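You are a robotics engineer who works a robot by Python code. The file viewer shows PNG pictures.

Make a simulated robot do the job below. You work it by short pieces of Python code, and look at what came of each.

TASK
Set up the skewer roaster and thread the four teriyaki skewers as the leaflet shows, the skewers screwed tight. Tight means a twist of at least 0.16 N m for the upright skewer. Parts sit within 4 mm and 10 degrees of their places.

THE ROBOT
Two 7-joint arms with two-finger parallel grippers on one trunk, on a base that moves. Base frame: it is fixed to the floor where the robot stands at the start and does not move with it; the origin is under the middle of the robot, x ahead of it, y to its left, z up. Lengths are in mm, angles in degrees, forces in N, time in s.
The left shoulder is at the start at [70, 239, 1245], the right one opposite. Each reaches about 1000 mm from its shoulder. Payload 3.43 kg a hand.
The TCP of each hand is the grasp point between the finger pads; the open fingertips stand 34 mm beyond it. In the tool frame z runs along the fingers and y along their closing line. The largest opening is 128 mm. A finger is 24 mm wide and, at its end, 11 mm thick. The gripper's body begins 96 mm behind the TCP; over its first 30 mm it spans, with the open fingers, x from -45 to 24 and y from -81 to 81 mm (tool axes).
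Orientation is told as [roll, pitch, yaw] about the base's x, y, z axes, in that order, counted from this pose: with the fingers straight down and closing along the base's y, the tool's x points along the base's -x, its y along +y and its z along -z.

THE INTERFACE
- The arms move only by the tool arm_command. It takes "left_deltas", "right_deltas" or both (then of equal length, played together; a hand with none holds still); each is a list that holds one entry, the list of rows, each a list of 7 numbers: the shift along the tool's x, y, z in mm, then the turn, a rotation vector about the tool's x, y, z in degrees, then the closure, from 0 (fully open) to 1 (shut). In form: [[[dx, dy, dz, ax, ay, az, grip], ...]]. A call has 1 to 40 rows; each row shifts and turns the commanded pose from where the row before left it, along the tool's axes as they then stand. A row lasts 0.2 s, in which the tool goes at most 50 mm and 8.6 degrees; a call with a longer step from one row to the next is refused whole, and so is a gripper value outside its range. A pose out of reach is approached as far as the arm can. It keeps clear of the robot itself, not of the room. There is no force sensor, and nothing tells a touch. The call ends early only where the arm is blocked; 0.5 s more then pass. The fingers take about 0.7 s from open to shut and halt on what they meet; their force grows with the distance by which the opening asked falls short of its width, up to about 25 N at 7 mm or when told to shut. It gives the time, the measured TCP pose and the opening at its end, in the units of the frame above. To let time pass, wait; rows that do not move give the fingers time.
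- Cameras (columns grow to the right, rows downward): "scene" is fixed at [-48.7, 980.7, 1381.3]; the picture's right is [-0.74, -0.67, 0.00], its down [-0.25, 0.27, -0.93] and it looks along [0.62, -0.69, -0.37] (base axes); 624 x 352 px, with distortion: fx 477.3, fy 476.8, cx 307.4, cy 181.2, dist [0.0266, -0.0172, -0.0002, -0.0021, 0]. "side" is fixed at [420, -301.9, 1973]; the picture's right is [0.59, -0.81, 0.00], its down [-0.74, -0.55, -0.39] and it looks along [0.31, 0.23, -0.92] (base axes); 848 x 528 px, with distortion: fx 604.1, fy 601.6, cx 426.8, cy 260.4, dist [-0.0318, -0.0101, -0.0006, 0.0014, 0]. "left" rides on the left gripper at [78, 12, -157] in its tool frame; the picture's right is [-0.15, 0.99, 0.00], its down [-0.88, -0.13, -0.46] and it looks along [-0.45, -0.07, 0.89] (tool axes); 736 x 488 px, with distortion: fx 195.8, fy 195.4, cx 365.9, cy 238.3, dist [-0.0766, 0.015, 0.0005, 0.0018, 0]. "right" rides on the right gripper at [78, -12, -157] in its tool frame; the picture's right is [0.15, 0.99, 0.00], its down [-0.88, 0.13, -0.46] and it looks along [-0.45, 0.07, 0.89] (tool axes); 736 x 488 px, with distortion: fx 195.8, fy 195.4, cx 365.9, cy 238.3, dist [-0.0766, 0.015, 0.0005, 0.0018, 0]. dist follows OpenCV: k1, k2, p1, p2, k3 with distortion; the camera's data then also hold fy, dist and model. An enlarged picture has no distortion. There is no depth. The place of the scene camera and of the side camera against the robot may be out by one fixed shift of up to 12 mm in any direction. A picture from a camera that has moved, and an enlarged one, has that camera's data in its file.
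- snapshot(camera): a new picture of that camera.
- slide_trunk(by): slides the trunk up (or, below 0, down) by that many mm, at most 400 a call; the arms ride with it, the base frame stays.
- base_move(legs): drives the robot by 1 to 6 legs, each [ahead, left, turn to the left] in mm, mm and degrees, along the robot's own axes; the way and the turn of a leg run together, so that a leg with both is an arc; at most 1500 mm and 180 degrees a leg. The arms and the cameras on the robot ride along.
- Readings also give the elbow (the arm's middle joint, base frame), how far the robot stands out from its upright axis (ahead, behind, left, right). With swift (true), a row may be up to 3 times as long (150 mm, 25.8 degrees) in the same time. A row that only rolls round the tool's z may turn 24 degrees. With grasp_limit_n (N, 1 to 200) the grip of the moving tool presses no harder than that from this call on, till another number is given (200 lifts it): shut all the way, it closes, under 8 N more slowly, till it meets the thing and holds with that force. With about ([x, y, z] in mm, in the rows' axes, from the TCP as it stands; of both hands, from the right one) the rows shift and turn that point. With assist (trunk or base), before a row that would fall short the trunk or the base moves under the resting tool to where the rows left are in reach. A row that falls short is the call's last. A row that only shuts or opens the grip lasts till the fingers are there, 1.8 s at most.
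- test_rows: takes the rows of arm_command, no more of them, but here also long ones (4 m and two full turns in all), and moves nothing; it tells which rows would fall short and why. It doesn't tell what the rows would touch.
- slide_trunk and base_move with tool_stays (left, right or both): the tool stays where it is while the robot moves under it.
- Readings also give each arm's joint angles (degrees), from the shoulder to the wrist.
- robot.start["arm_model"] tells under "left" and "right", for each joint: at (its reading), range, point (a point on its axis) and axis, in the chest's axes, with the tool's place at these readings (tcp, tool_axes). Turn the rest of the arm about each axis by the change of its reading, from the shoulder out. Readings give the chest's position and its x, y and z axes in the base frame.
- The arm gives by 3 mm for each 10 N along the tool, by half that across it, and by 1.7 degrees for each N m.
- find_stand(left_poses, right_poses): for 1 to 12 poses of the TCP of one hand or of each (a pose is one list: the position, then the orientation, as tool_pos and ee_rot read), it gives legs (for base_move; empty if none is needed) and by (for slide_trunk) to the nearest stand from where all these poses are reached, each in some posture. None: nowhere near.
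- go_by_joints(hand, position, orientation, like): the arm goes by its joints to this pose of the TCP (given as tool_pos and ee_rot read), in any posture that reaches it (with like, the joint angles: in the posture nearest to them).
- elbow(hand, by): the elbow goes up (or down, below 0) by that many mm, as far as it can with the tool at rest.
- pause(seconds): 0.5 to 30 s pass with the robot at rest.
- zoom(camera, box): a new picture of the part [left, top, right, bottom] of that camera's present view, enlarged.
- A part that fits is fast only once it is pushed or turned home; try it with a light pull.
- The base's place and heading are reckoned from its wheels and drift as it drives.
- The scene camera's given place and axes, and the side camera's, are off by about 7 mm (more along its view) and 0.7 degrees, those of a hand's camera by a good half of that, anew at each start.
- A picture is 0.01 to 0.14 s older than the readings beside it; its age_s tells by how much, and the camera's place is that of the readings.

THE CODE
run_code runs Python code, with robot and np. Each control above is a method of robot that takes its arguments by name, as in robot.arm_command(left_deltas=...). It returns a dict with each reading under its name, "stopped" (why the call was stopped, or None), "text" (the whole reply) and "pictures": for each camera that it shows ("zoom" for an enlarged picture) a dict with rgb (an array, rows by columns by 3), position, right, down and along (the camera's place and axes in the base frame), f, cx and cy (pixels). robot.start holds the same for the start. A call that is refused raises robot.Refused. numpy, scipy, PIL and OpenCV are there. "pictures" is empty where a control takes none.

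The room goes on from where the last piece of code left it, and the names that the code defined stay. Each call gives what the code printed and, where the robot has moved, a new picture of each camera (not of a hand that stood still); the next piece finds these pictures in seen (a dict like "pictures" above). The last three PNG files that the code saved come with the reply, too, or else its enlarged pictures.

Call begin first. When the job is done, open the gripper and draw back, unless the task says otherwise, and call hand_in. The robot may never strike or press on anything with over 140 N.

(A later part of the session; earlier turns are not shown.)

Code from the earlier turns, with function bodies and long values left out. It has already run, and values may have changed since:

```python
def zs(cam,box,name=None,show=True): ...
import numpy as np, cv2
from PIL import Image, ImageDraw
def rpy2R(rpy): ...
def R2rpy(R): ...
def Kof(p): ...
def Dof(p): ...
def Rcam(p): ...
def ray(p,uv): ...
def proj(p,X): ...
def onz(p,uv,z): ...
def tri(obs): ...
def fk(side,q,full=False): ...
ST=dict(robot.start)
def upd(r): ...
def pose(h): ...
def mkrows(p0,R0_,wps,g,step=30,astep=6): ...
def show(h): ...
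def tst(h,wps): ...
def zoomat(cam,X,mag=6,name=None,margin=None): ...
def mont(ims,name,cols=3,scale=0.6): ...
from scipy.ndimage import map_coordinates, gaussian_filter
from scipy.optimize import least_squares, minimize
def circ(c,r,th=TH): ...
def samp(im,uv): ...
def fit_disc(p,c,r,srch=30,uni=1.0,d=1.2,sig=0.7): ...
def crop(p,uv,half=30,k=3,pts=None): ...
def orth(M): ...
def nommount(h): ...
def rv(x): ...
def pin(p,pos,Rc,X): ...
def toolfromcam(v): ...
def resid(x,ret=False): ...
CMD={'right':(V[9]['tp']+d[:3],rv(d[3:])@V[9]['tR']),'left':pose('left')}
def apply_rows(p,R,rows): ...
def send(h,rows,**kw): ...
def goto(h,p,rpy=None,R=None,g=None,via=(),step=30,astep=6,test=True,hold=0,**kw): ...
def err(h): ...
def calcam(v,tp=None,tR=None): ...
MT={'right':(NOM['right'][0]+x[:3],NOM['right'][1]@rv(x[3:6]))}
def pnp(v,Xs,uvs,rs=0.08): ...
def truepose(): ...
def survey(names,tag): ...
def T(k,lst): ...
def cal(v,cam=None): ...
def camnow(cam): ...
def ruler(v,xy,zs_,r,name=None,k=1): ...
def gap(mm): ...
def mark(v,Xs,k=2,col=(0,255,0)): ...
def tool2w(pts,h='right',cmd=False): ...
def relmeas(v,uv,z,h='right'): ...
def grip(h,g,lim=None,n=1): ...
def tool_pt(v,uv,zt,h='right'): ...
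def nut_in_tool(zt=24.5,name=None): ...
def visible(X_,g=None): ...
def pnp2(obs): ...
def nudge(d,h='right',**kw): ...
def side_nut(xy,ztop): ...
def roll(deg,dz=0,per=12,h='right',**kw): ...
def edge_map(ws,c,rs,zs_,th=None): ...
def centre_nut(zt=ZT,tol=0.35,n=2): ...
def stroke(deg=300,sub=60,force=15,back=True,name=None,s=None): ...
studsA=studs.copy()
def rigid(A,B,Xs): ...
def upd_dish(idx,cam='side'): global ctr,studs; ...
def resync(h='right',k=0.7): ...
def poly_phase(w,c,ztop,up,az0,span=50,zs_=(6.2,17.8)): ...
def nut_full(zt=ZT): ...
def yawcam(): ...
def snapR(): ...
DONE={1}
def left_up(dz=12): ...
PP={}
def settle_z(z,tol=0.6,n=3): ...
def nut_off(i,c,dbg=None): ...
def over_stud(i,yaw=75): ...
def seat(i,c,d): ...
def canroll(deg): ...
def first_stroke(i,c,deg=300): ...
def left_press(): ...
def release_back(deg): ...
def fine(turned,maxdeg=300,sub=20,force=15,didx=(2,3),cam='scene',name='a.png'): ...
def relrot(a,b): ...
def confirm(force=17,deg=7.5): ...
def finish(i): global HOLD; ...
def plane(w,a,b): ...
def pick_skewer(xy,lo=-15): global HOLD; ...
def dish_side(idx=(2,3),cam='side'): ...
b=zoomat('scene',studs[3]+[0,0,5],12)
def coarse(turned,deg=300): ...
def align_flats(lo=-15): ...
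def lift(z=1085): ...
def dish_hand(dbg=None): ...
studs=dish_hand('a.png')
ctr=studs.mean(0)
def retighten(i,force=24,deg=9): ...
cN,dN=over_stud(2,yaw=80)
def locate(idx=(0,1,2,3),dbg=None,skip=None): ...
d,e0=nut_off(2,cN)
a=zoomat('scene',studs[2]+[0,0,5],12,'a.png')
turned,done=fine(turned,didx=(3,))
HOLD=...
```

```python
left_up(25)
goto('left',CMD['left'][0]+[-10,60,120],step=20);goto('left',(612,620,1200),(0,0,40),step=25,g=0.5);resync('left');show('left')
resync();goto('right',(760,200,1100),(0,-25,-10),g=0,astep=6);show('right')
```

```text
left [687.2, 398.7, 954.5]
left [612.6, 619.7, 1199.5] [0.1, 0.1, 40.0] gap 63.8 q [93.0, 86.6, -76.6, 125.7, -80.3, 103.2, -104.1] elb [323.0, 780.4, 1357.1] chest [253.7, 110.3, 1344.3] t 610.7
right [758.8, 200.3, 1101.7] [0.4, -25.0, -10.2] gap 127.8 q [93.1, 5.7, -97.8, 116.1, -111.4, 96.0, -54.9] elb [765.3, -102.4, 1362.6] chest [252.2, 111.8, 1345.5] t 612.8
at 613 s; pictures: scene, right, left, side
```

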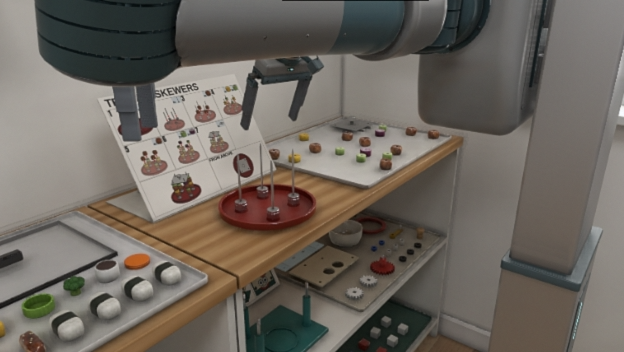

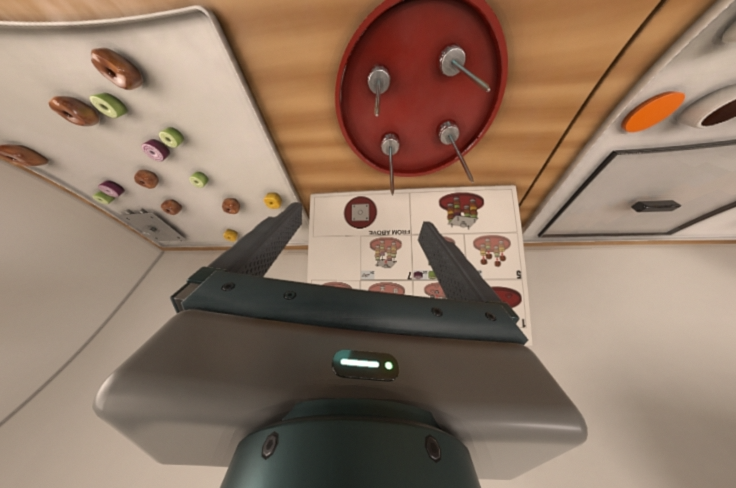

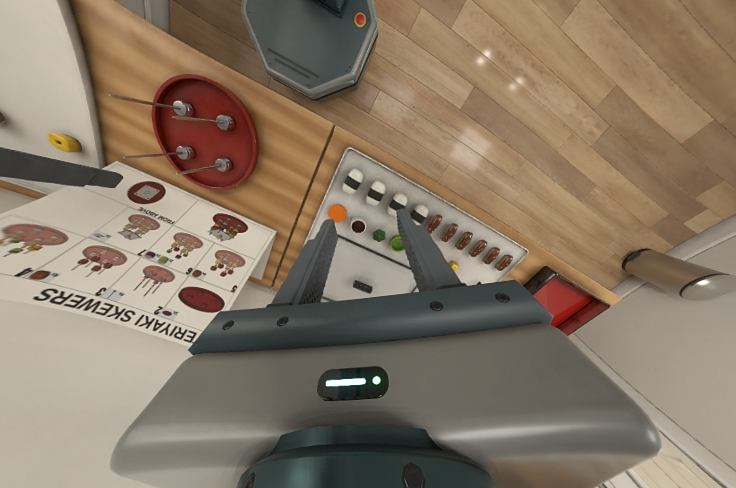

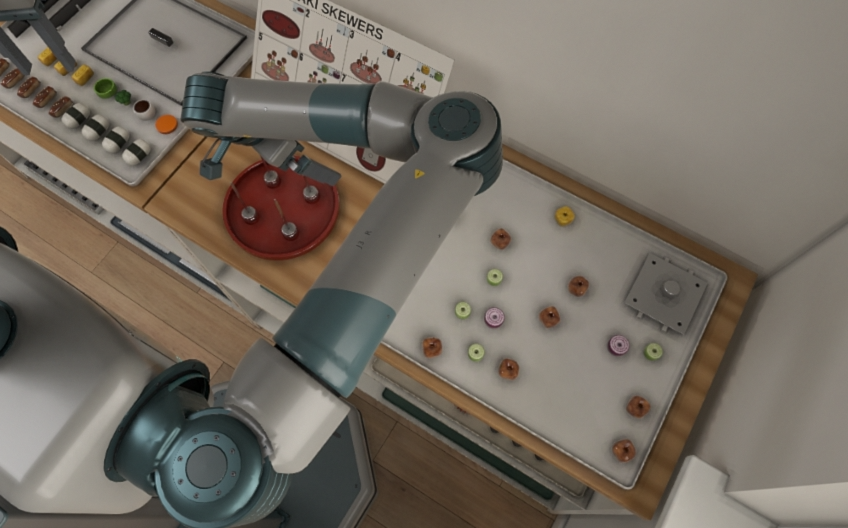

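```python
goto('right',(790,230,1100),(0,0,-90),astep=7);goto('right',(815,240,1090),(0,0,-175),astep=8);resync();show('right')
LO=np.array([884.3,65.7,885.]);Lup=np.array([1042.2,81.2,1144])-LO;Lup/=np.linalg.norm(Lup);Ll=np.array([-np.sin(np.radians(4.6)),np.cos(np.radians(4.6)),0]);Ll-=Lup*(Ll@Lup);Ll/=np.linalg.norm(Ll)
def leaf(a,b,w_,h_,k=7,cam='right'):
    # a: mm from the right edge, b: mm from the bottom edge
    cs=[LO+Ll*(a+i*w_/2)+Lup*(b+j*h_/2) for i in(-1,1) for j in(-1,1)]
    v=zoomat(cam,cs,margin=2);w=cal(v)
    A,B=np.meshgrid(a+w_/2-np.arange(w_*k)/k,b+h_/2-np.arange(h_*k)/k)
    uv=pin(w,w['position'],Rcam(w),LO+np.outer(A.ravel(),Ll)+np.outer(B.ravel(),Lup)).astype(np.float32)
    return cv2.remap(v['rgb'],uv[:,0].reshape(A.shape),uv[:,1].reshape(A.shape),cv2.INTER_CUBIC)
mont([leaf(105,48,100,90),leaf(305,48,100,90)],'a.png',2,1)
mont([leaf(58,222,100,90),leaf(158,222,100,90)],'b.png',2,1)
mont([leaf(358,135,100,90),leaf(258,135,100,90)],'c.png',2,1)
```

```text
right [814.8, 239.3, 1090.4] [-0.4, 0.3, -175.2] gap 127.8 q [81.2, 5.0, -80.6, 89.3, -99.4, 97.9, 82.4] elb [762.2, -98.8, 1286.3] chest [252.5, 111.7, 1345.6] t 618.4
at 618 s; pictures: scene, right, side, a.png, b.png, c.png
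```

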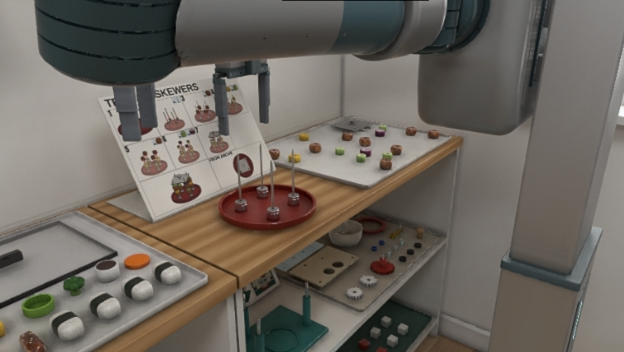

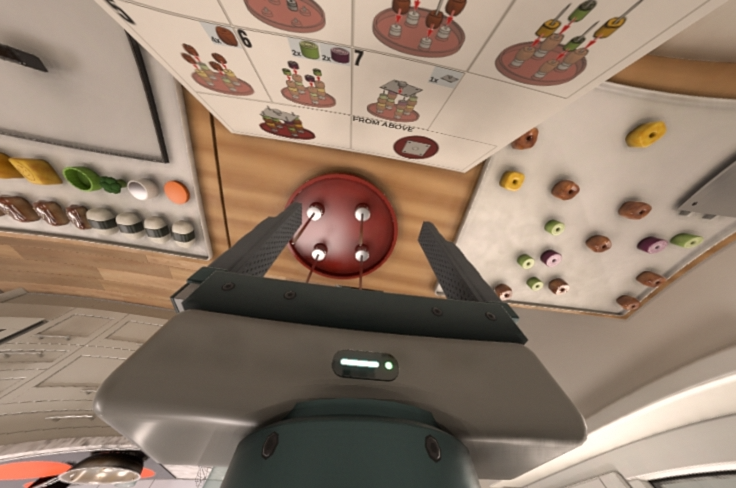

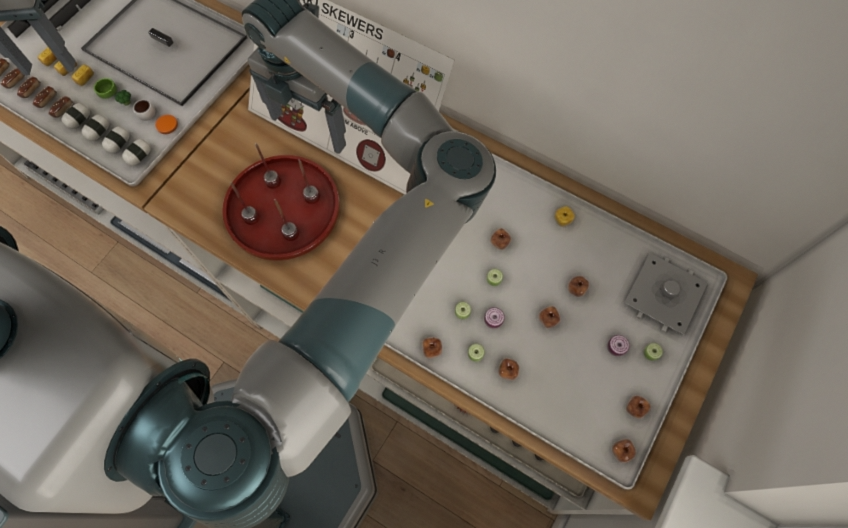

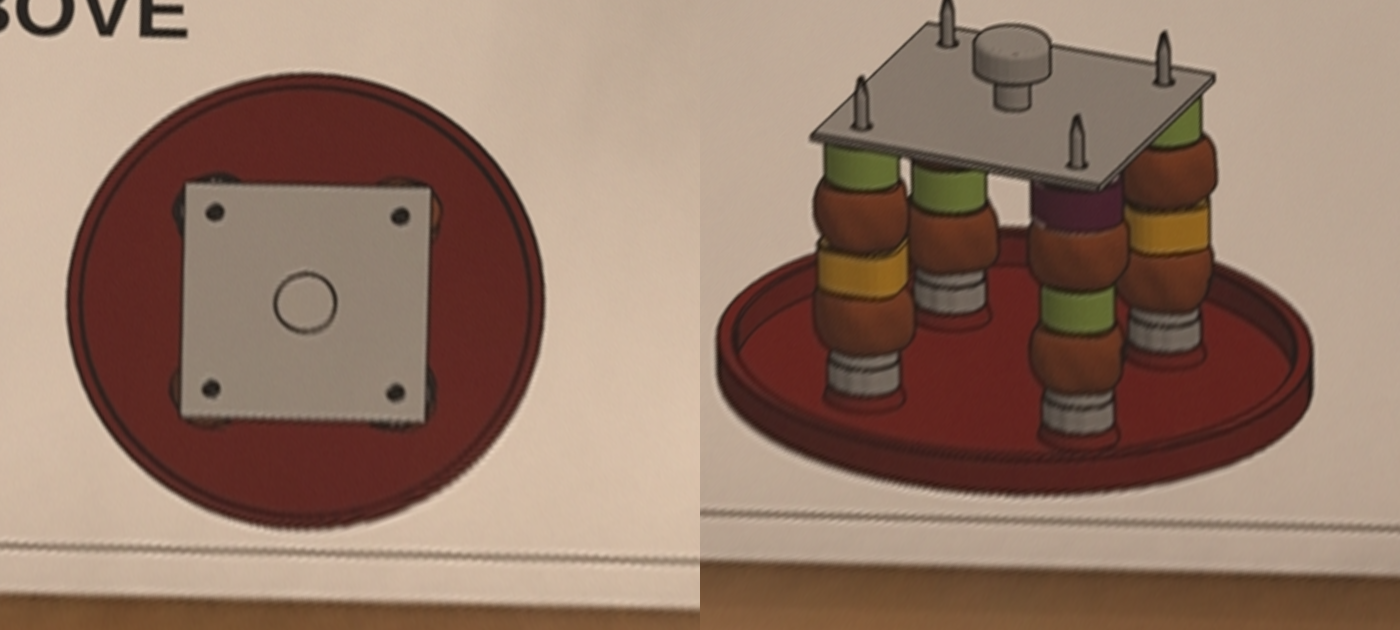

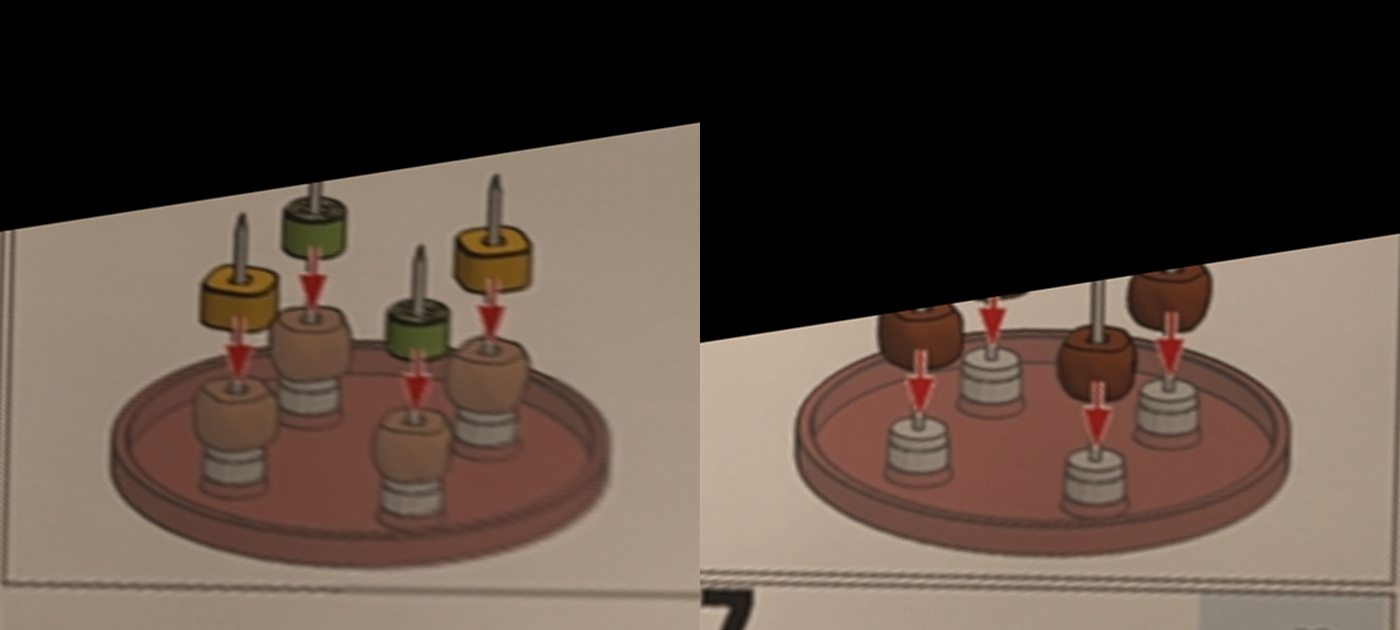

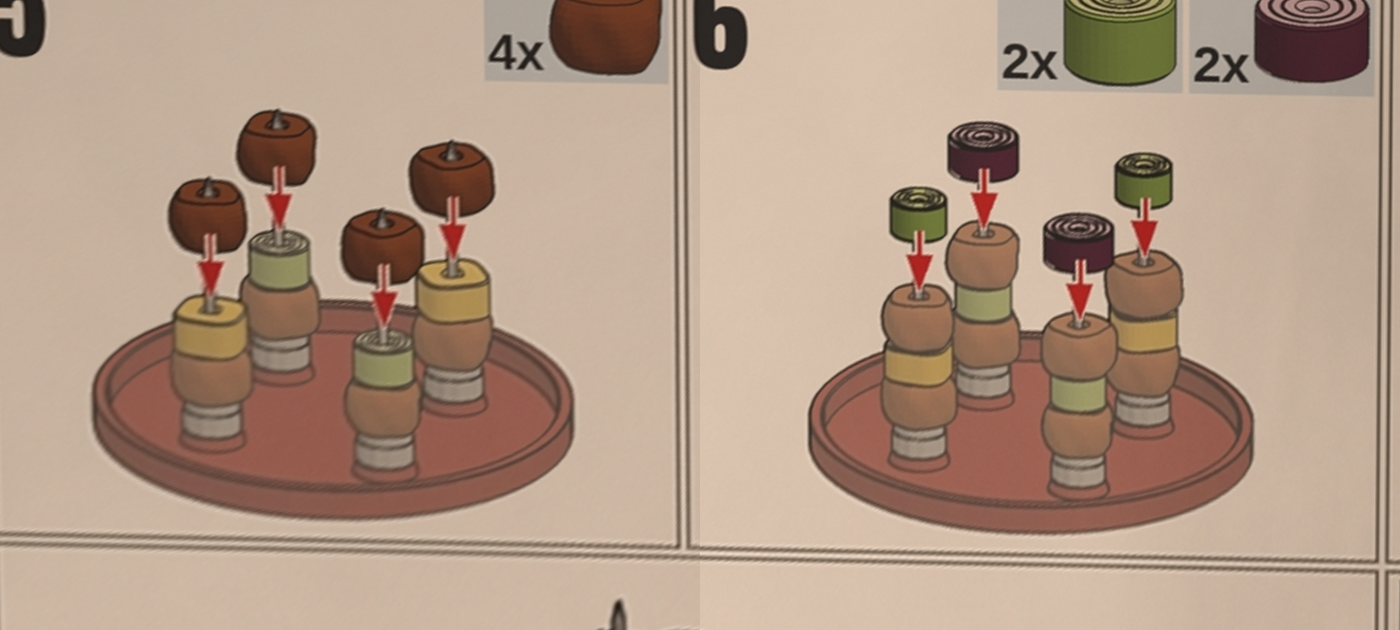

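```python
TIPV=[]
for pos,yaw in [((ctr[0],ctr[1],1085),-168),((ctr[0],ctr[1],1085),-78),((ctr[0],ctr[1],1085),12)]:
    goto('right',pos,(0,0,yaw),astep=8,g=0);resync()
    TIPV.append([zoomat('right',[*studs[i][:2],1026]) for i in range(4)])
ims=[];obs=[[] for i in range(4)]
for vs in TIPV:
    for i,v in enumerate(vs):
        w=cal(v);X_=np.array([*studs[i][:2],1026]);uv,r_,s_,pts=fit_disc(w,X_,0.85,srch=14,uni=0.3,d=1.0)
        ims.append(crop(v,proj(w,X_),25,4,pts[::8]));obs[i].append((w,uv));print(i,onz(w,uv,1026)-X_,round(r_,2),round(s_,1))
mont(ims,'a.png',4,1)
for i in range(4): X_,e=tri(obs[i]);print(X_,X_-studs[i],e)
goto('right',(700,100,1085),(0,0,0),step=25);goto('right',(654,-149,1000),(0,0,0),via=[((660,-100,1085),None)],g=gap(70),step=25);resync();show('right')
v=zoomat('right',PP['c5'],6,'b.png')
v=zoomat('scene',PP['c5']+[0,0,-10],12);ruler(v,PP['c5'][:2],[909,896,883],[14,18,14],'c.png',2);
```

```text
0 [-0.76 -0.2   0.  ] 0.75 6.3
1 [-0.45 -0.17  0.  ] 0.88 7.4
2 [-0.64 -0.53  0.  ] 0.9 6.1
3 [-0.9  -0.38  0.  ] 0.67 9.4
0 [-0.58 -0.28  0.  ] 0.91 7.7
1 [-0.49 -0.41  0.  ] 0.8 5.1
2 [-0.54 -0.97  0.  ] 0.39 7.8
3 [-0.69 -0.64  0.  ] 0.85 8.6
0 [-0.92 -0.17  0.  ] 0.93 5.5
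1 [-1.08 -0.34  0.  ] 0.78 6.2
2 [-0.85 -0.6   0.  ] 0.92 8.0
3 [-1.19 -0.45  0.  ] 0.93 8.1
[ 750.75  319.85 1026.  ] [ -0.75  -0.21 124.8 ] [0.02, 0.18, 0.17]
[ 770.18  231.65 1025.49] [ -0.52  -0.43 124.48] [0.12, 0.27, 0.22]
[ 682.04  212.28 1026.09] [ -0.67  -0.65 124.93] [0.15, 0.26, 0.2]
[ 662.63  300.42 1025.93] [ -0.94  -0.48 124.68] [0.11, 0.3, 0.25]
right [654.0, -147.4, 998.4] [0.4, 0.2, 0.4] gap 70.2 q [73.7, 63.0, -94.0, 139.7, -108.9, 83.4, -98.1] elb [578.5, -475.5, 1279.7] chest [253.3, 109.5, 1346.7] t 632.0
at 632 s; pictures: scene, right, side, a.png, b.png, c.png
```

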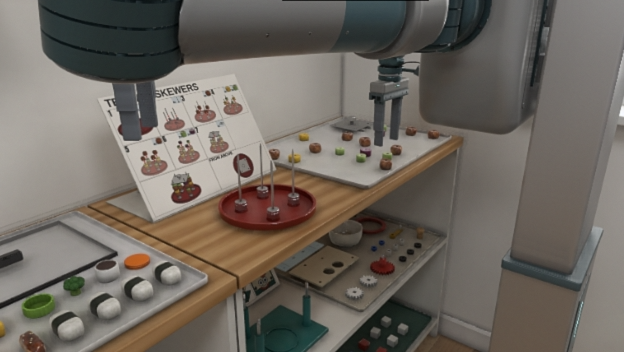

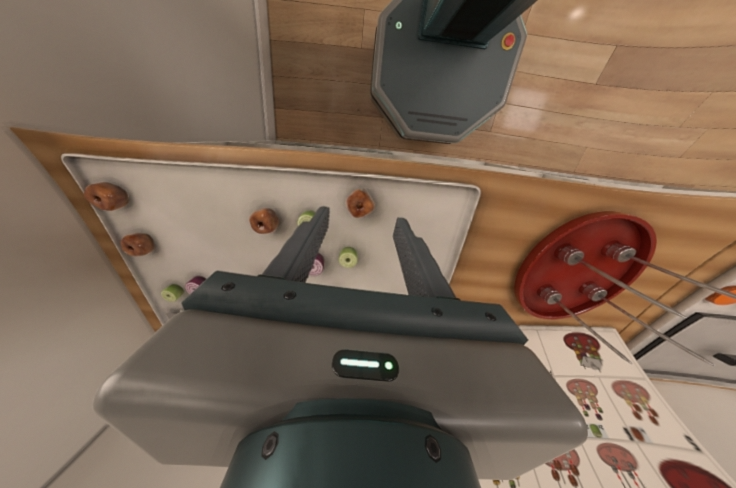

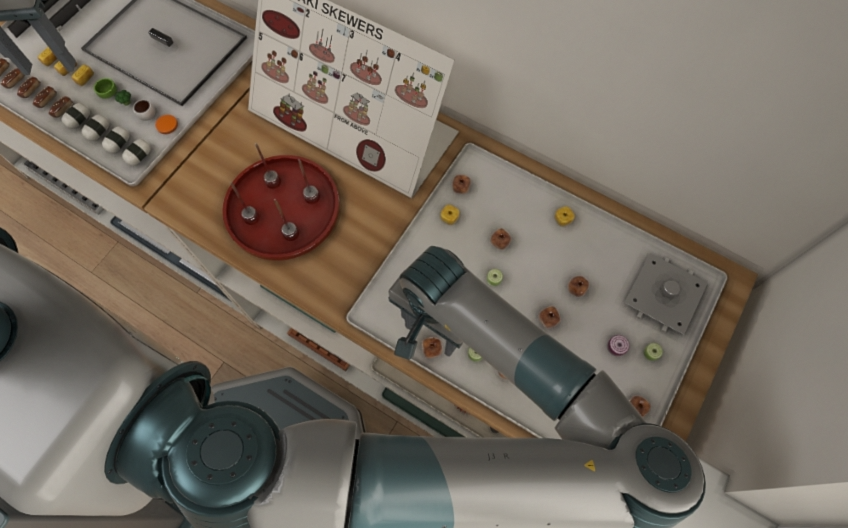

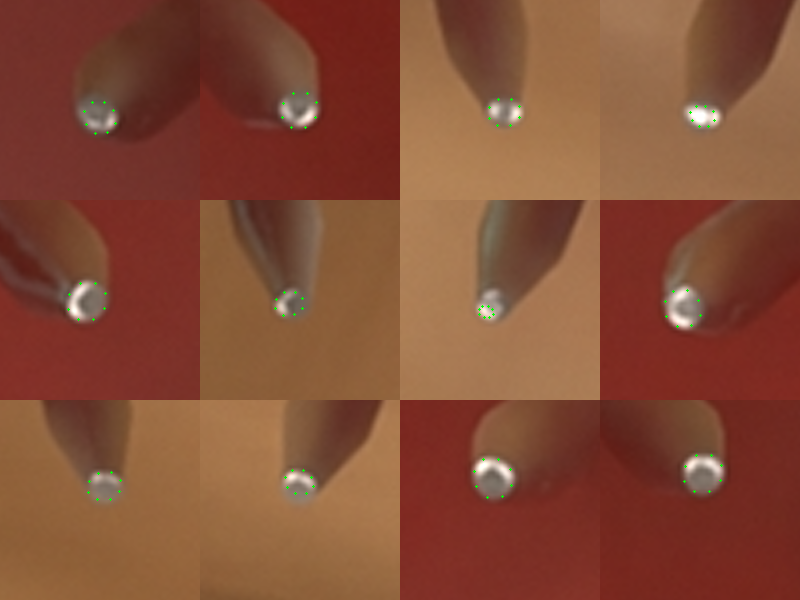

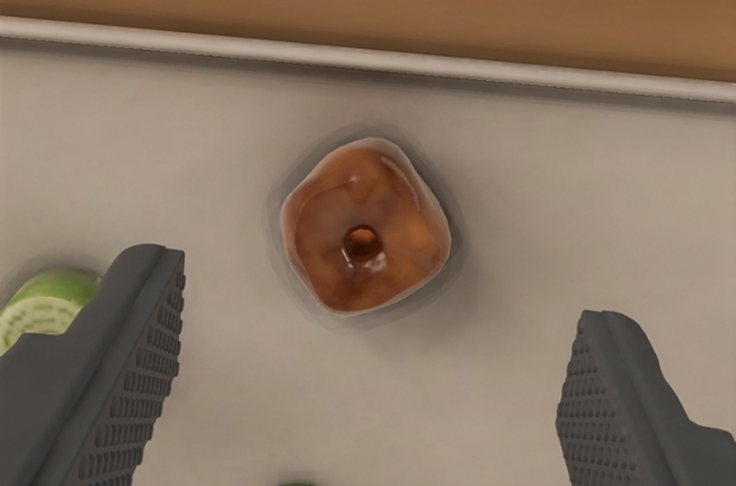

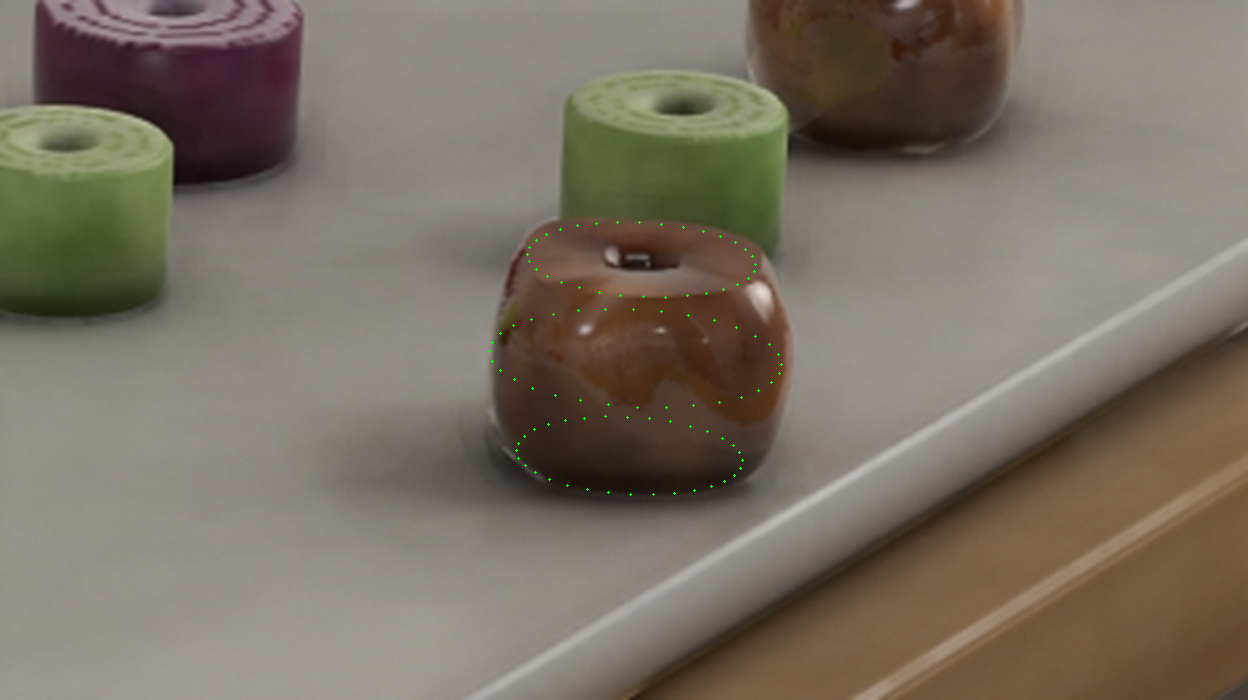

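```python
TIPS=np.array([tri(obs[i])[0] for i in range(4)])
SQ=studsA.copy();SQ[:,2]=1026;TIPS[:,2]=1026;TIPS,t_,e_=rigid(SQ,TIPS,SQ);print(TIPS,t_,e_)
studs=TIPS.copy();studs[:,2]=901.2;ctr=studs.mean(0)
KH={'c':26.,'p':18.,'l':19.,'o':19.};KR={'c':4.0,'p':4.0,'l':4.0,'o':4.0}
def rectify(w,c,z,half=30,k=6):
    g=(np.arange(2*half*k)-half*k)/k;A,B=np.meshgrid(g,g)
    uv=pin(w,w['position'],Rcam(w),np.c_[c[0]+A.ravel(),c[1]-B.ravel(),np.full(A.size,z)]).astype(np.float32)
    return cv2.remap(w['rgb'],uv[:,0].reshape(A.shape),uv[:,1].reshape(A.shape),cv2.INTER_LINEAR),A,-B
def silhouette(w,c,z):
    im,A,B=rectify(w,c,z);f=im.astype(np.float32)+4;ch=f/f.sum(-1,keepdims=True)
    ring=np.hypot(A,B)>26;bg=np.median(ch[ring],0);m=(np.linalg.norm(gaussian_filter(ch,(1,1,0))-bg,axis=-1)>0.05).astype(np.uint8)
    m=cv2.morphologyEx(m,cv2.MORPH_OPEN,np.ones((5,5),np.uint8));m=cv2.morphologyEx(m,cv2.MORPH_CLOSE,np.ones((9,9),np.uint8))
    cs,_=cv2.findContours(m,cv2.RETR_EXTERNAL,cv2.CHAIN_APPROX_NONE)
    cs=[q for q in cs if cv2.contourArea(q)>3000];q=min(cs,key=lambda q:np.linalg.norm(q[:,0].mean(0)-180));q=cv2.convexHull(q)
    M=np.zeros_like(m);cv2.fillPoly(M,[q],1);M=M>0;cx,cy=A[M].mean(),B[M].mean();zc=(A[M]-cx)+1j*(B[M]-cy)
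    h4=(zc**4).sum()/(abs(zc)**4).sum();face=(np.degrees(np.angle(h4))/4+45)%90
    im=im.copy();cv2.polylines(im,[q],True,(0,255,0),1)
    d=np.array([np.cos(np.radians(face)),-np.sin(np.radians(face))])*150;o=np.array([180+cx*6,180-cy*6]);cv2.line(im,tuple((o-d).astype(int)),tuple((o+d).astype(int)),(0,0,255),1)
    return np.array([c[0]+cx,c[1]+cy]),face,abs(h4),2*np.sqrt(M.sum()/36/np.pi),im
def piece_meas(k):
    kind=k[0];c=PP[k];v=zoomat('right',[c[0],c[1],883+KH[kind]/2]);w=cal(v)
    xy,face,q,dia,im=silhouette(w,c,883+KH[kind]/2)
    zt=883+KH[kind]-1;uv,r_,s_,pts=fit_disc(w,[*xy,zt],KR[kind],srch=12,uni=0);h=onz(w,uv,zt)
    print(k,'centroid',xy,'face',round(face,1),round(q,3),'dia',round(dia,1),'hole',h[:2],round(r_,2),round(s_,1))
    return xy,face,h,[im,crop(v,uv,60,3,pts[::4])]
xy,face,h,ims=piece_meas('c5');mont(ims,'a.png',2,1)
```

```text
[[ 750.66  319.7  1026.  ]
 [ 770.06  231.75 1026.  ]
 [ 682.12  212.41 1026.  ]
 [ 662.77  300.34 1026.  ]] -0.42827623696858075 0.15802972879350108
c5 centroid [ 654.73 -149.48] face 41.7 0.171 dia 38.5 hole [ 654.2  -149.76] 4.02 6.3
at 632 s; pictures: a.png
```

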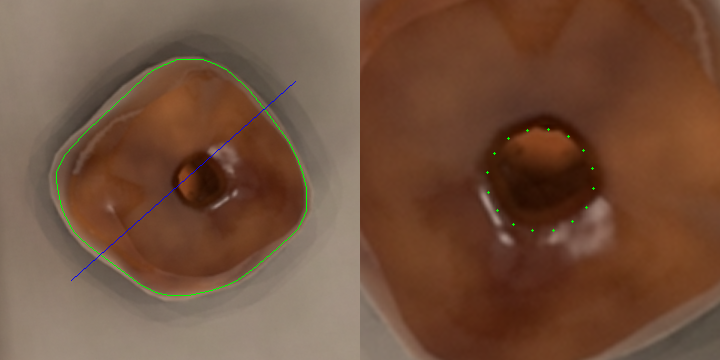

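```python
KW={'c':36,'p':31,'l':28,'o':34}
def zmean():
    v=zoomat('right',tool2w([0,0,25]));return (v['tp'][2]+toolfromcam(v)[0][2])/2
def hole_in_tool(kind,zt,srch=20):
    v=zoomat('right',tool2w([0,0,zt]));w=calcam(v,np.zeros(3),np.eye(3))
    uv,r_,s_,pts=fit_disc(w,[0,0,zt],KR[kind],srch=srch,uni=0);c=onz(w,uv,zt)
    return c,r_,s_,crop(v,proj(w,[0,0,zt]),140,1.5,np.r_[pts[::4],[proj(w,[0,0,zt])]])
def wrap(a,ref,per): return ref+(a-ref+per/2)%per-per/2
def pick(k,yawref,zg=None,force=8,spare=12):
    global HOLD,INH
    kind=k[0];H=KH[kind];zg=zg or (925 if kind=='c' else 922)
    xy,face,h,ims=piece_meas(k);yaw=wrap(face,yawref,90) if kind in 'cp' else yawref
    goto('right',(*xy,985),(0,0,yaw),g=gap(KW[kind]+spare+22),step=15,astep=8);resync()
    xy,face2,h,ims=piece_meas(k)
    if kind in 'cp': yaw=wrap(face2,yaw,90)
    t=(xy+h[:2])/2
    if np.linalg.norm(xy-h[:2])>2: t=xy
    goto('right',(*t,955),(0,0,yaw),g=gap(KW[kind]+spare),step=10);resync(k=.6)
    goto('right',(*t,zg+0.5),step=7);resync(k=.5)
    z=zmean()
    if abs(z-zg)>1: nudge([0,0,(zg-z)*.85]);z=zmean()
    zt=z-(883+H-1);c,r_,s_,im=hole_in_tool(kind,zt);print(' before',c,round(r_,2),'yaw',round(yaw,1));ims.append(im)
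    if 0.9<np.hypot(*c[:2])<4 and abs(r_-KR[kind])<0.9: nudge(CMD['right'][1]@[c[0],c[1],0]*0.8);z=(z+zmean())/2;zt=z-(883+H-1)
    grip('right',1,force);HOLD=True;g=ST['right_finger_gap'];z=(z+zmean())/2;zt=z-(883+H-1);resync(k=.5)
    p=CMD['right'][0].copy();goto('right',(p[0],p[1],990),via=[((p[0],p[1],p[2]+8),None)],step=15)
    c,r_,s_,im=hole_in_tool(kind,zt);ims.append(im);print(' held gap',g,ST['right_finger_gap'],'hole',c,round(r_,2),round(s_,1))
    INH=dict(k=k,kind=kind,hole=c,zb=z-883,zt=zt);return ims
ims=pick('c5',-45,zg=926.5,spare=10);mont(ims,'a.png',4,1);show('right')
v=zoomat('scene',tool2w([0,0,30]),10);Image.fromarray(mark(v,tool2w(circ([0,0,INH['zb']],14)[::8]),2)).save('b.png')
```

```text
c5 centroid [ 654.76 -149.47] face 41.9 0.168 dia 38.5 hole [ 654.2  -149.76] 4.01 6.4
c5 centroid [ 655.5  -150.26] face 38.2 0.14 dia 38.5 hole [ 655.24 -149.55] 3.99 6.1
 before [ 0.42 -0.42 18.54] 4.33 yaw -51.8
 held gap 36.5 36.5 hole [ 0.32  0.15 18.54] 3.85 5.6
right [655.5, -149.8, 989.2] [0.1, 0.2, -51.7] gap 36.5 q [69.6, 63.4, -90.4, 139.3, -110.2, 84.6, -47.1] elb [572.1, -476.3, 1269.2] chest [251.3, 109.7, 1345.0] t 639.6
at 640 s; pictures: scene, right, side, a.png, b.png
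```

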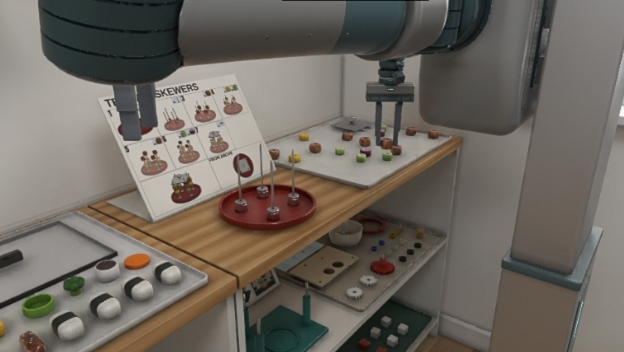

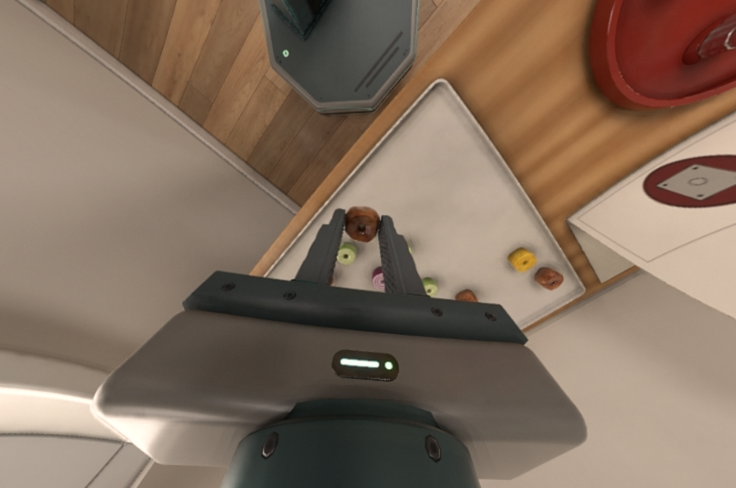

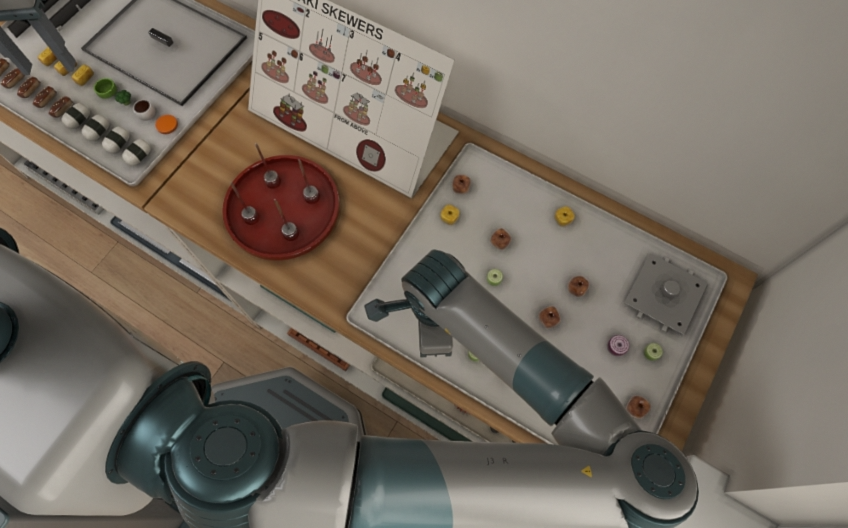

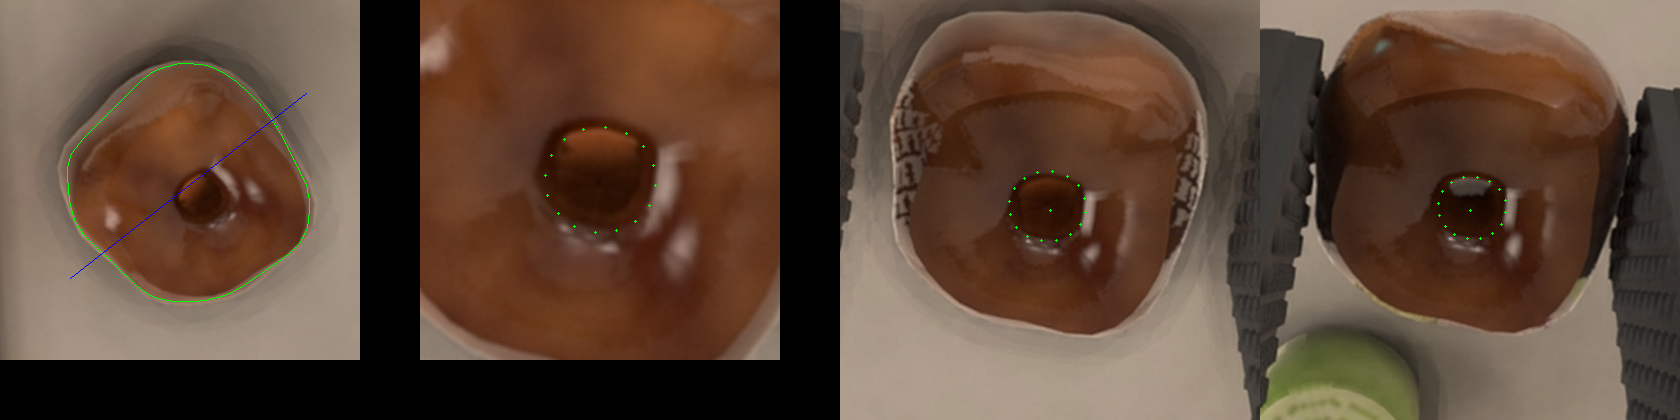

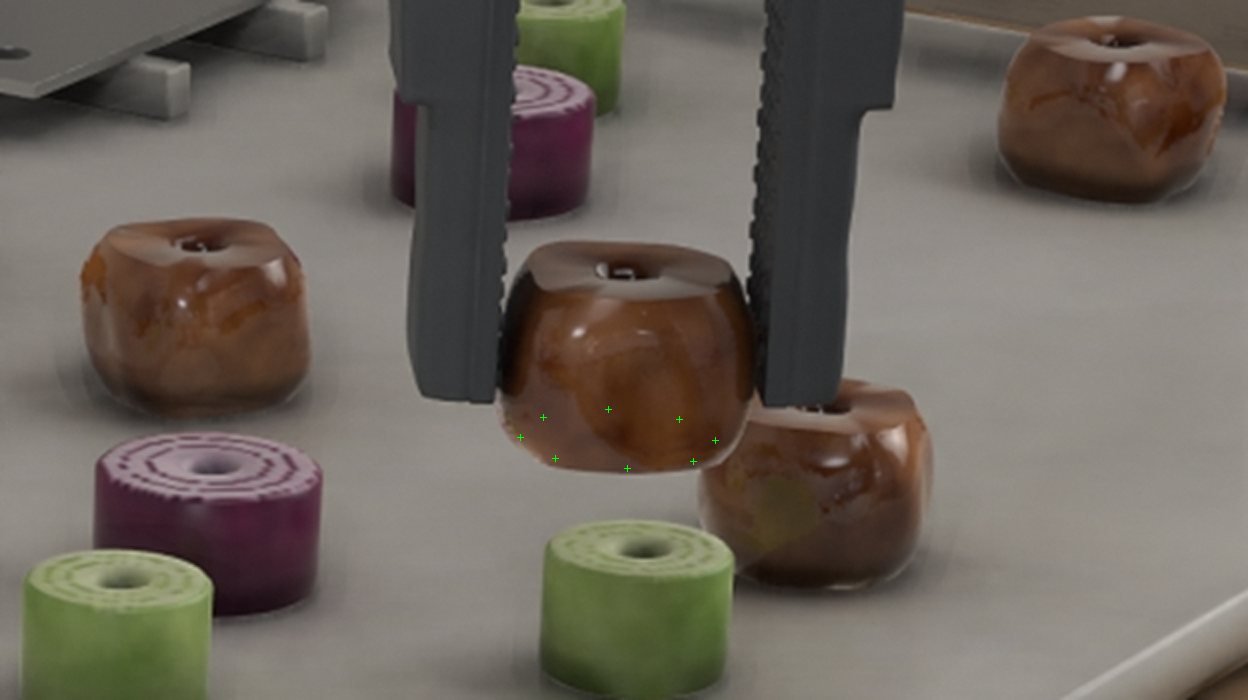

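```python
def vis2(X_,rad,zt,zb):
    p,R=pose('right');t=R.T@(X_-p);c=MT['right'][0];g=ST['right_finger_gap']
    for z in np.linspace(-110,t[2]-0.5,90):
        q=c+(t-c)*(z-c[2])/(t[2]-c[2])
        if z<-94 and -50<q[0]<27 and abs(q[1])<72: return False
        if -96<z<36 and abs(q[0])<16 and g/2-3<abs(q[1])<g/2+(15 if z>0 else 23): return False
        if zt<z<zb and max(abs(q[0]),abs(q[1]))<rad: return False
    return True
def tip_obs(srch=16,dbg=None):
    obs=[];ims=[]
    rad=0 if not HOLD else (64 if INH['kind']=='plate' else KW[INH['kind']]/2+2.5)
    for i in range(4):
        if not vis2(TIPS[i],rad,INH['zt']-2,INH['zb']+1): continue
        uv0=proj(camnow('right'),TIPS[i])
        if not(25<uv0[0]<711 and 25<uv0[1]<463): continue
        v=zoomat('right',TIPS[i]);w=cal(v);uv,r_,s_,pts=fit_tip(w,TIPS[i],srch)
        ims.append(crop(v,proj(w,TIPS[i]),35,3,pts[::8]))
        if s_>25: obs.append((v,uv,TIPS[i].copy(),i))
    if dbg is not None: dbg+=ims
    return obs
def fit_tip(w,X_,srch):
    """the tip is a small grey/white blob: least saturated, brightest in blue"""
    im=w['rgb'].astype(np.float32);uc=proj(w,X_);e=proj(w,circ(X_,0.9))-uc;r=np.linalg.norm(e,axis=1).mean()
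    b=im[...,2];resp=gaussian_filter(b,r*0.7)-gaussian_filter(b,r*2.0)
    H_,W_=b.shape;Y,X2=np.mgrid[:H_,:W_];m=np.hypot(X2-uc[0],Y-uc[1])<srch
    j=np.argmax(np.where(m,resp,-1e9));uv=np.array([j%W_,j//W_],float);s_=resp.flat[j]*2
    uv2,r_,s2,pts=fit_disc(w,onz(w,uv,X_[2]),0.88,srch=3,uni=0,d=1.0)
    if np.linalg.norm(uv2-uv)<r*0.7 and 0.65<r_<1.15: uv=(uv+2*uv2)/3
    return uv,r_,s_,uv+e
def rel_pose(obs):
    v=obs[0][0];h='right';p2,R2=toolfromcam(v);tp=(v['tp']+p2)/2;tR=orth(v['tR']+R2)
    def f(d):
        p=tp+d[:3];R=rv(d[3:])@tR
        return np.concatenate([d[:3]/[2,2,.45],d[3:]/[.06,.06,.3]]+[(pin(v,p+R@MT[h][0],R@MT[h][1],X_)[0]-uv)/1.2 for v,uv,X_,i in obs])
    s=least_squares(f,np.zeros(6),loss='soft_l1',f_scale=2)
    return tp+s.x[:3],rv(s.x[3:])@tR,s.x,np.abs(s.fun[6:]).max()*1.2
def update_tips(obs):
    global TIPS,studs,ctr
    idx=[o[3] for o in obs];B=np.array([onz(cal(o[0]),o[1],1026) for o in obs])
    if len(idx)>=2: new,t,e=rigid(TIPS[idx],B,TIPS)
    else: new,t,e=TIPS+(B[0]-TIPS[idx[0]]),0,0
    print(' tips',idx,'shift',(new-TIPS).mean(0)[:2],'turn',round(t,2),'res',round(e,2))
    if e<0.9: TIPS=new;studs=TIPS.copy();studs[:,2]=901.2;ctr=studs.mean(0)
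    else: raise RuntimeError('tips do not fit')
def sqyaw(): d=TIPS[1]-TIPS[2]+TIPS[0]-TIPS[3];return np.degrees(np.arctan2(d[1],d[0]))
YW={0:12,1:12,2:-78,3:-78}
def piece_off(i,dbg=None):
    obs=tip_obs(dbg=dbg);c=INH['hole']
    if obs: p,R,x_,e=rel_pose(obs)
    else: (p,R),x_,e=pose('right'),np.zeros(6),0
    d=p+R@[c[0],c[1],INH['zb']]-TIPS[i];print('  bottom-tip',d,'n',len(obs),'res',round(e,1),'vs read',x_[:3],'cmd err',p-CMD['right'][0]);return d
def over_tip(i,dbg):
    yaw=wrap(sqyaw(),YW[i],90);zb=INH['zb'];T=TIPS[i];p=CMD['right'][0]
    via=[((p[0],p[1],1040),CMD['right'][1])]
    if p[0]>830: via.append(((810,min(p[1],-30),1090),rpy2R((0,0,(yaw+R2rpy(CMD['right'][1])[2])/2))))
    via.append(((min(p[0],750)*.5+T[0]*.5,80,1026+zb+55),None))
    goto('right',(T[0],T[1],1026+zb+55),(0,0,yaw),via=via,step=28,astep=8);resync()
    update_tips(tip_obs(srch=30,dbg=dbg));T=TIPS[i];yaw=wrap(sqyaw(),YW[i],90);R=rpy2R((0,0,yaw));c=INH['hole']
    goto('right',T+[0,0,5]-R@[c[0],c[1],zb],R=R,step=9);resync(k=.5)
    for k in range(4):
        d=piece_off(i,dbg if k==0 else None)
        if np.hypot(*d[:2])<0.7: break
        nudge([-d[0]*.8,-d[1]*.8,0])
    return d
dbg=[];d=over_tip(1,dbg);mont(dbg,'a.png',4,1)
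a=zoomat('scene',TIPS[1]+[0,0,8],10);b=zoomat('side',TIPS[1]+[0,0,8],10);mont([a['rgb'],b['rgb']],'b.png',2,1)
```

```text
tips [0, 2, 3] shift [-0.23  0.14] turn -1.03 res 1.01
Traceback (most recent call last):
  File "code69", line 66, in <module>
    dbg=[];d=over_tip(1,dbg);mont(dbg,'a.png',4,1)
             ~~~~~~~~^^^^^^^
  File "code69", line 59, in over_tip
    update_tips(tip_obs(srch=30,dbg=dbg));T=TIPS[i];yaw=wrap(sqyaw(),YW[i],90);R=rpy2R((0,0,yaw));c=INH['hole']
    ~~~~~~~~~~~^^^^^^^^^^^^^^^^^^^^^^^^^^
  File "code69", line 45, in update_tips
    else: raise RuntimeError('tips do not fit')
          ^^^^^^^^^^^^^^^^^^^^^^^^^^^^^^^^^^^^^
RuntimeError: tips do not fit
at 644 s; pictures: scene, right, side, 1383_zoom.png, 1384_zoom.png, 1385_zoom.png
```

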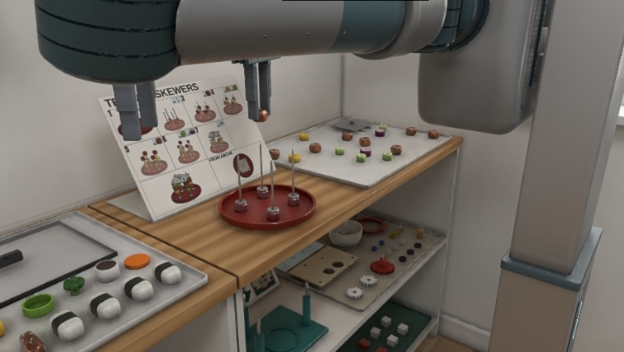

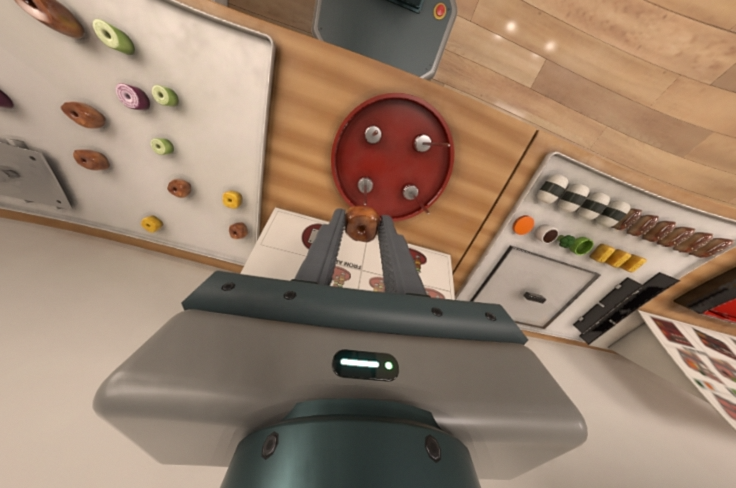

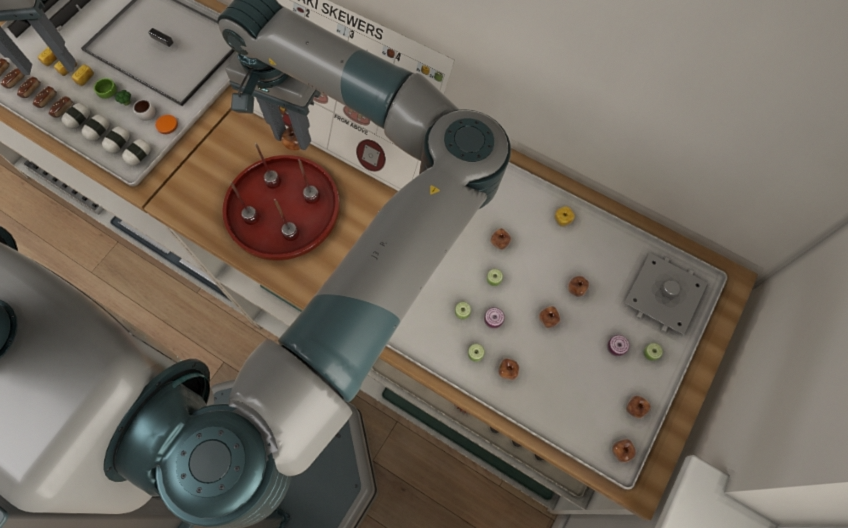

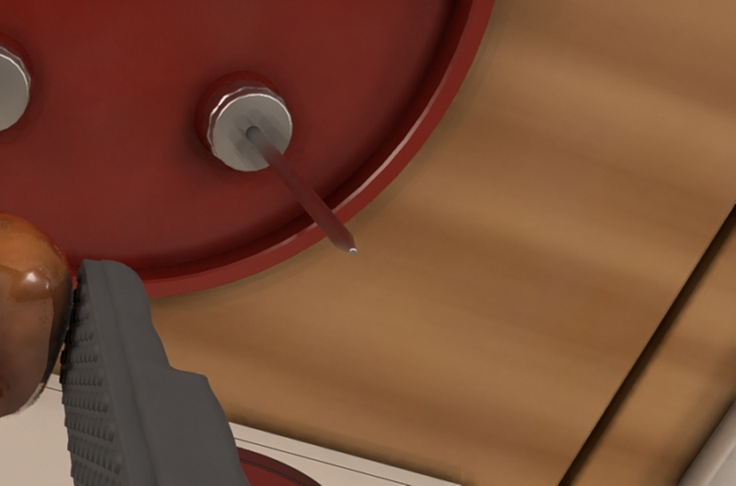

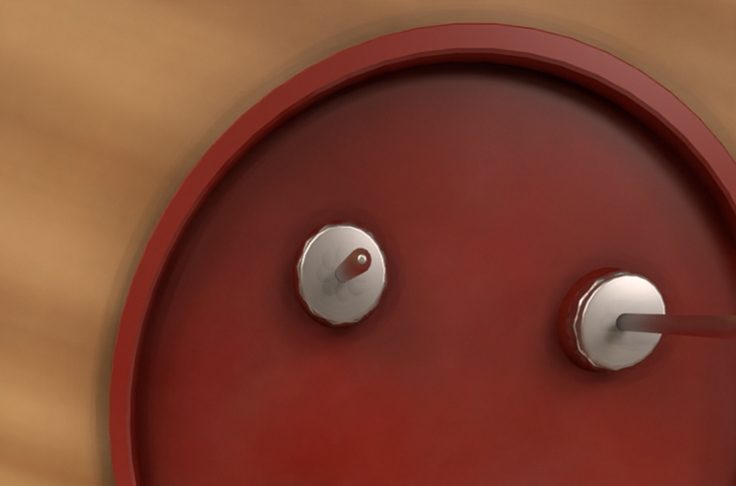

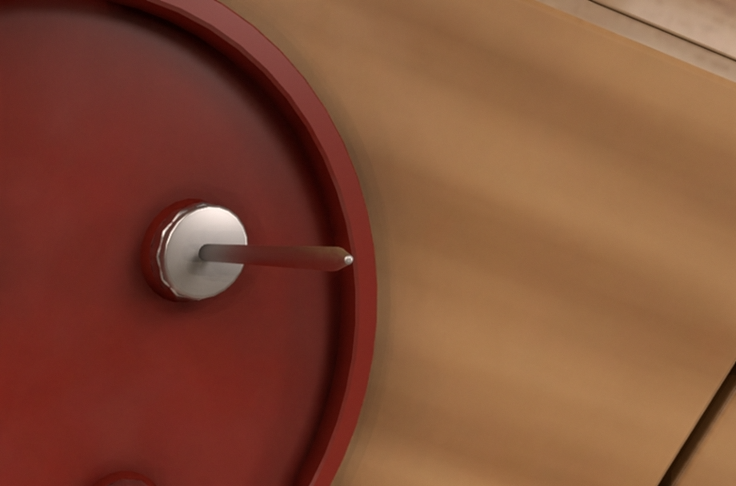

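```python
from scipy.ndimage import shift as ndshift
def fit_tip(w,X_,srch):
    im=w['rgb'].astype(np.float32);uc=proj(w,X_);e=proj(w,circ(X_,0.9))-uc;r=np.linalg.norm(e,axis=1).mean()
    b=gaussian_filter(im[...,2],r*0.5)[...,None];g=np.arange(-srch,srch+.1);G=np.stack(np.meshgrid(g,g),-1).reshape(-1,2);G=G[np.hypot(*G.T)<=srch]
    cen=samp(b,uc+G)[:,0];ring=samp(b,uc+G[:,None,:]+2.0*e[None,::5])[...,0]
    resp=cen-np.percentile(ring,85,axis=1);j=resp.argmax();uv=uc+G[j];s_=resp[j]*1.6
    uv2,r_,s2,pts=fit_disc(w,onz(w,uv,X_[2]),0.88,srch=3,uni=0,d=1.0)
    if np.linalg.norm(uv2-uv)<r*0.7 and 0.65<r_<1.15: uv=(uv+2*uv2)/3
    return uv,r_,s_,uv+e
def update_tips(obs):
    global TIPS,studs,ctr
    idx=[o[3] for o in obs];B=np.array([onz(cal(o[0]),o[1],1026) for o in obs])
    if len(idx)<2: print(' tips: too few',idx);return
    new,t,e=rigid(TIPS[idx],B,TIPS)
    if e>0.7 and len(idx)>2:
        c=[(rigid(np.delete(TIPS[idx],j,0),np.delete(B,j,0),TIPS),j) for j in range(len(idx))];(new,t,e),j=min(c,key=lambda a:a[0][2]+0.3*abs(a[0][1]));print(' dropped',idx[j])
    print(' tips',idx,'shift',(new-TIPS).mean(0)[:2],'turn',round(t,2),'res',round(e,2))
    if e<0.9: TIPS=new;studs=TIPS.copy();studs[:,2]=901.2;ctr=studs.mean(0)
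    else: raise RuntimeError('tips do not fit')
def down_to_tip(i,dbg):
    zb=INH['zb'];update_tips(tip_obs(srch=28,dbg=dbg));T=TIPS[i];yaw=wrap(sqyaw(),YW[i],90);R=rpy2R((0,0,yaw));c=INH['hole']
    goto('right',T+[0,0,5]-R@[c[0],c[1],zb],R=R,step=9);resync(k=.5)
    for k in range(4):
        d=piece_off(i,dbg if k==0 else None)
        if np.hypot(*d[:2])<0.7: break
        nudge([-d[0]*.8,-d[1]*.8,0])
    return d
def to_dish(i):
    yaw=wrap(sqyaw(),YW[i],90);zb=INH['zb'];T=TIPS[i];p=CMD['right'][0]
    via=[((p[0],p[1],1040),CMD['right'][1])]
    if p[0]>830: via.append(((810,min(p[1],-30),1090),rpy2R((0,0,(yaw+R2rpy(CMD['right'][1])[2])/2))))
    via.append(((min(p[0],750)*.5+T[0]*.5,80,1026+zb+45),None))
    goto('right',(T[0],T[1],1026+zb+45),(0,0,yaw),via=via,step=28,astep=8);resync()
dbg=[];d=down_to_tip(1,dbg);mont(dbg,'a.png',6,1)
a=zoomat('scene',TIPS[1]+[0,0,8],10);b=zoomat('side',TIPS[1]+[0,0,8],10);mont([a['rgb'],b['rgb']],'b.png',2,1)
```

```text
tips [0, 2, 3] shift [1.   0.09] turn 0.11 res 0.19
  bottom-tip [-0.51  2.89  4.91] n 3 res 0.5 vs read [ 0.98  0.5  -0.2 ] cmd err [ 0.43  1.81 -0.27]
  bottom-tip [ 0.64 -1.08  5.42] n 3 res 0.3 vs read [ 1.22  0.45 -0.07] cmd err [1.19 0.12 0.24]
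  bottom-tip [-0.6  -0.51  5.9 ] n 3 res 0.9 vs read [ 0.81 -0.39  0.33] cmd err [ 0.43 -0.19  0.71]
  bottom-tip [-0.61 -0.15  5.83] n 2 res 0.6 vs read [ 0.81 -0.18  0.17] cmd err [-0.05 -0.23  0.65]
at 648 s; pictures: scene, right, side, a.png, b.png
```

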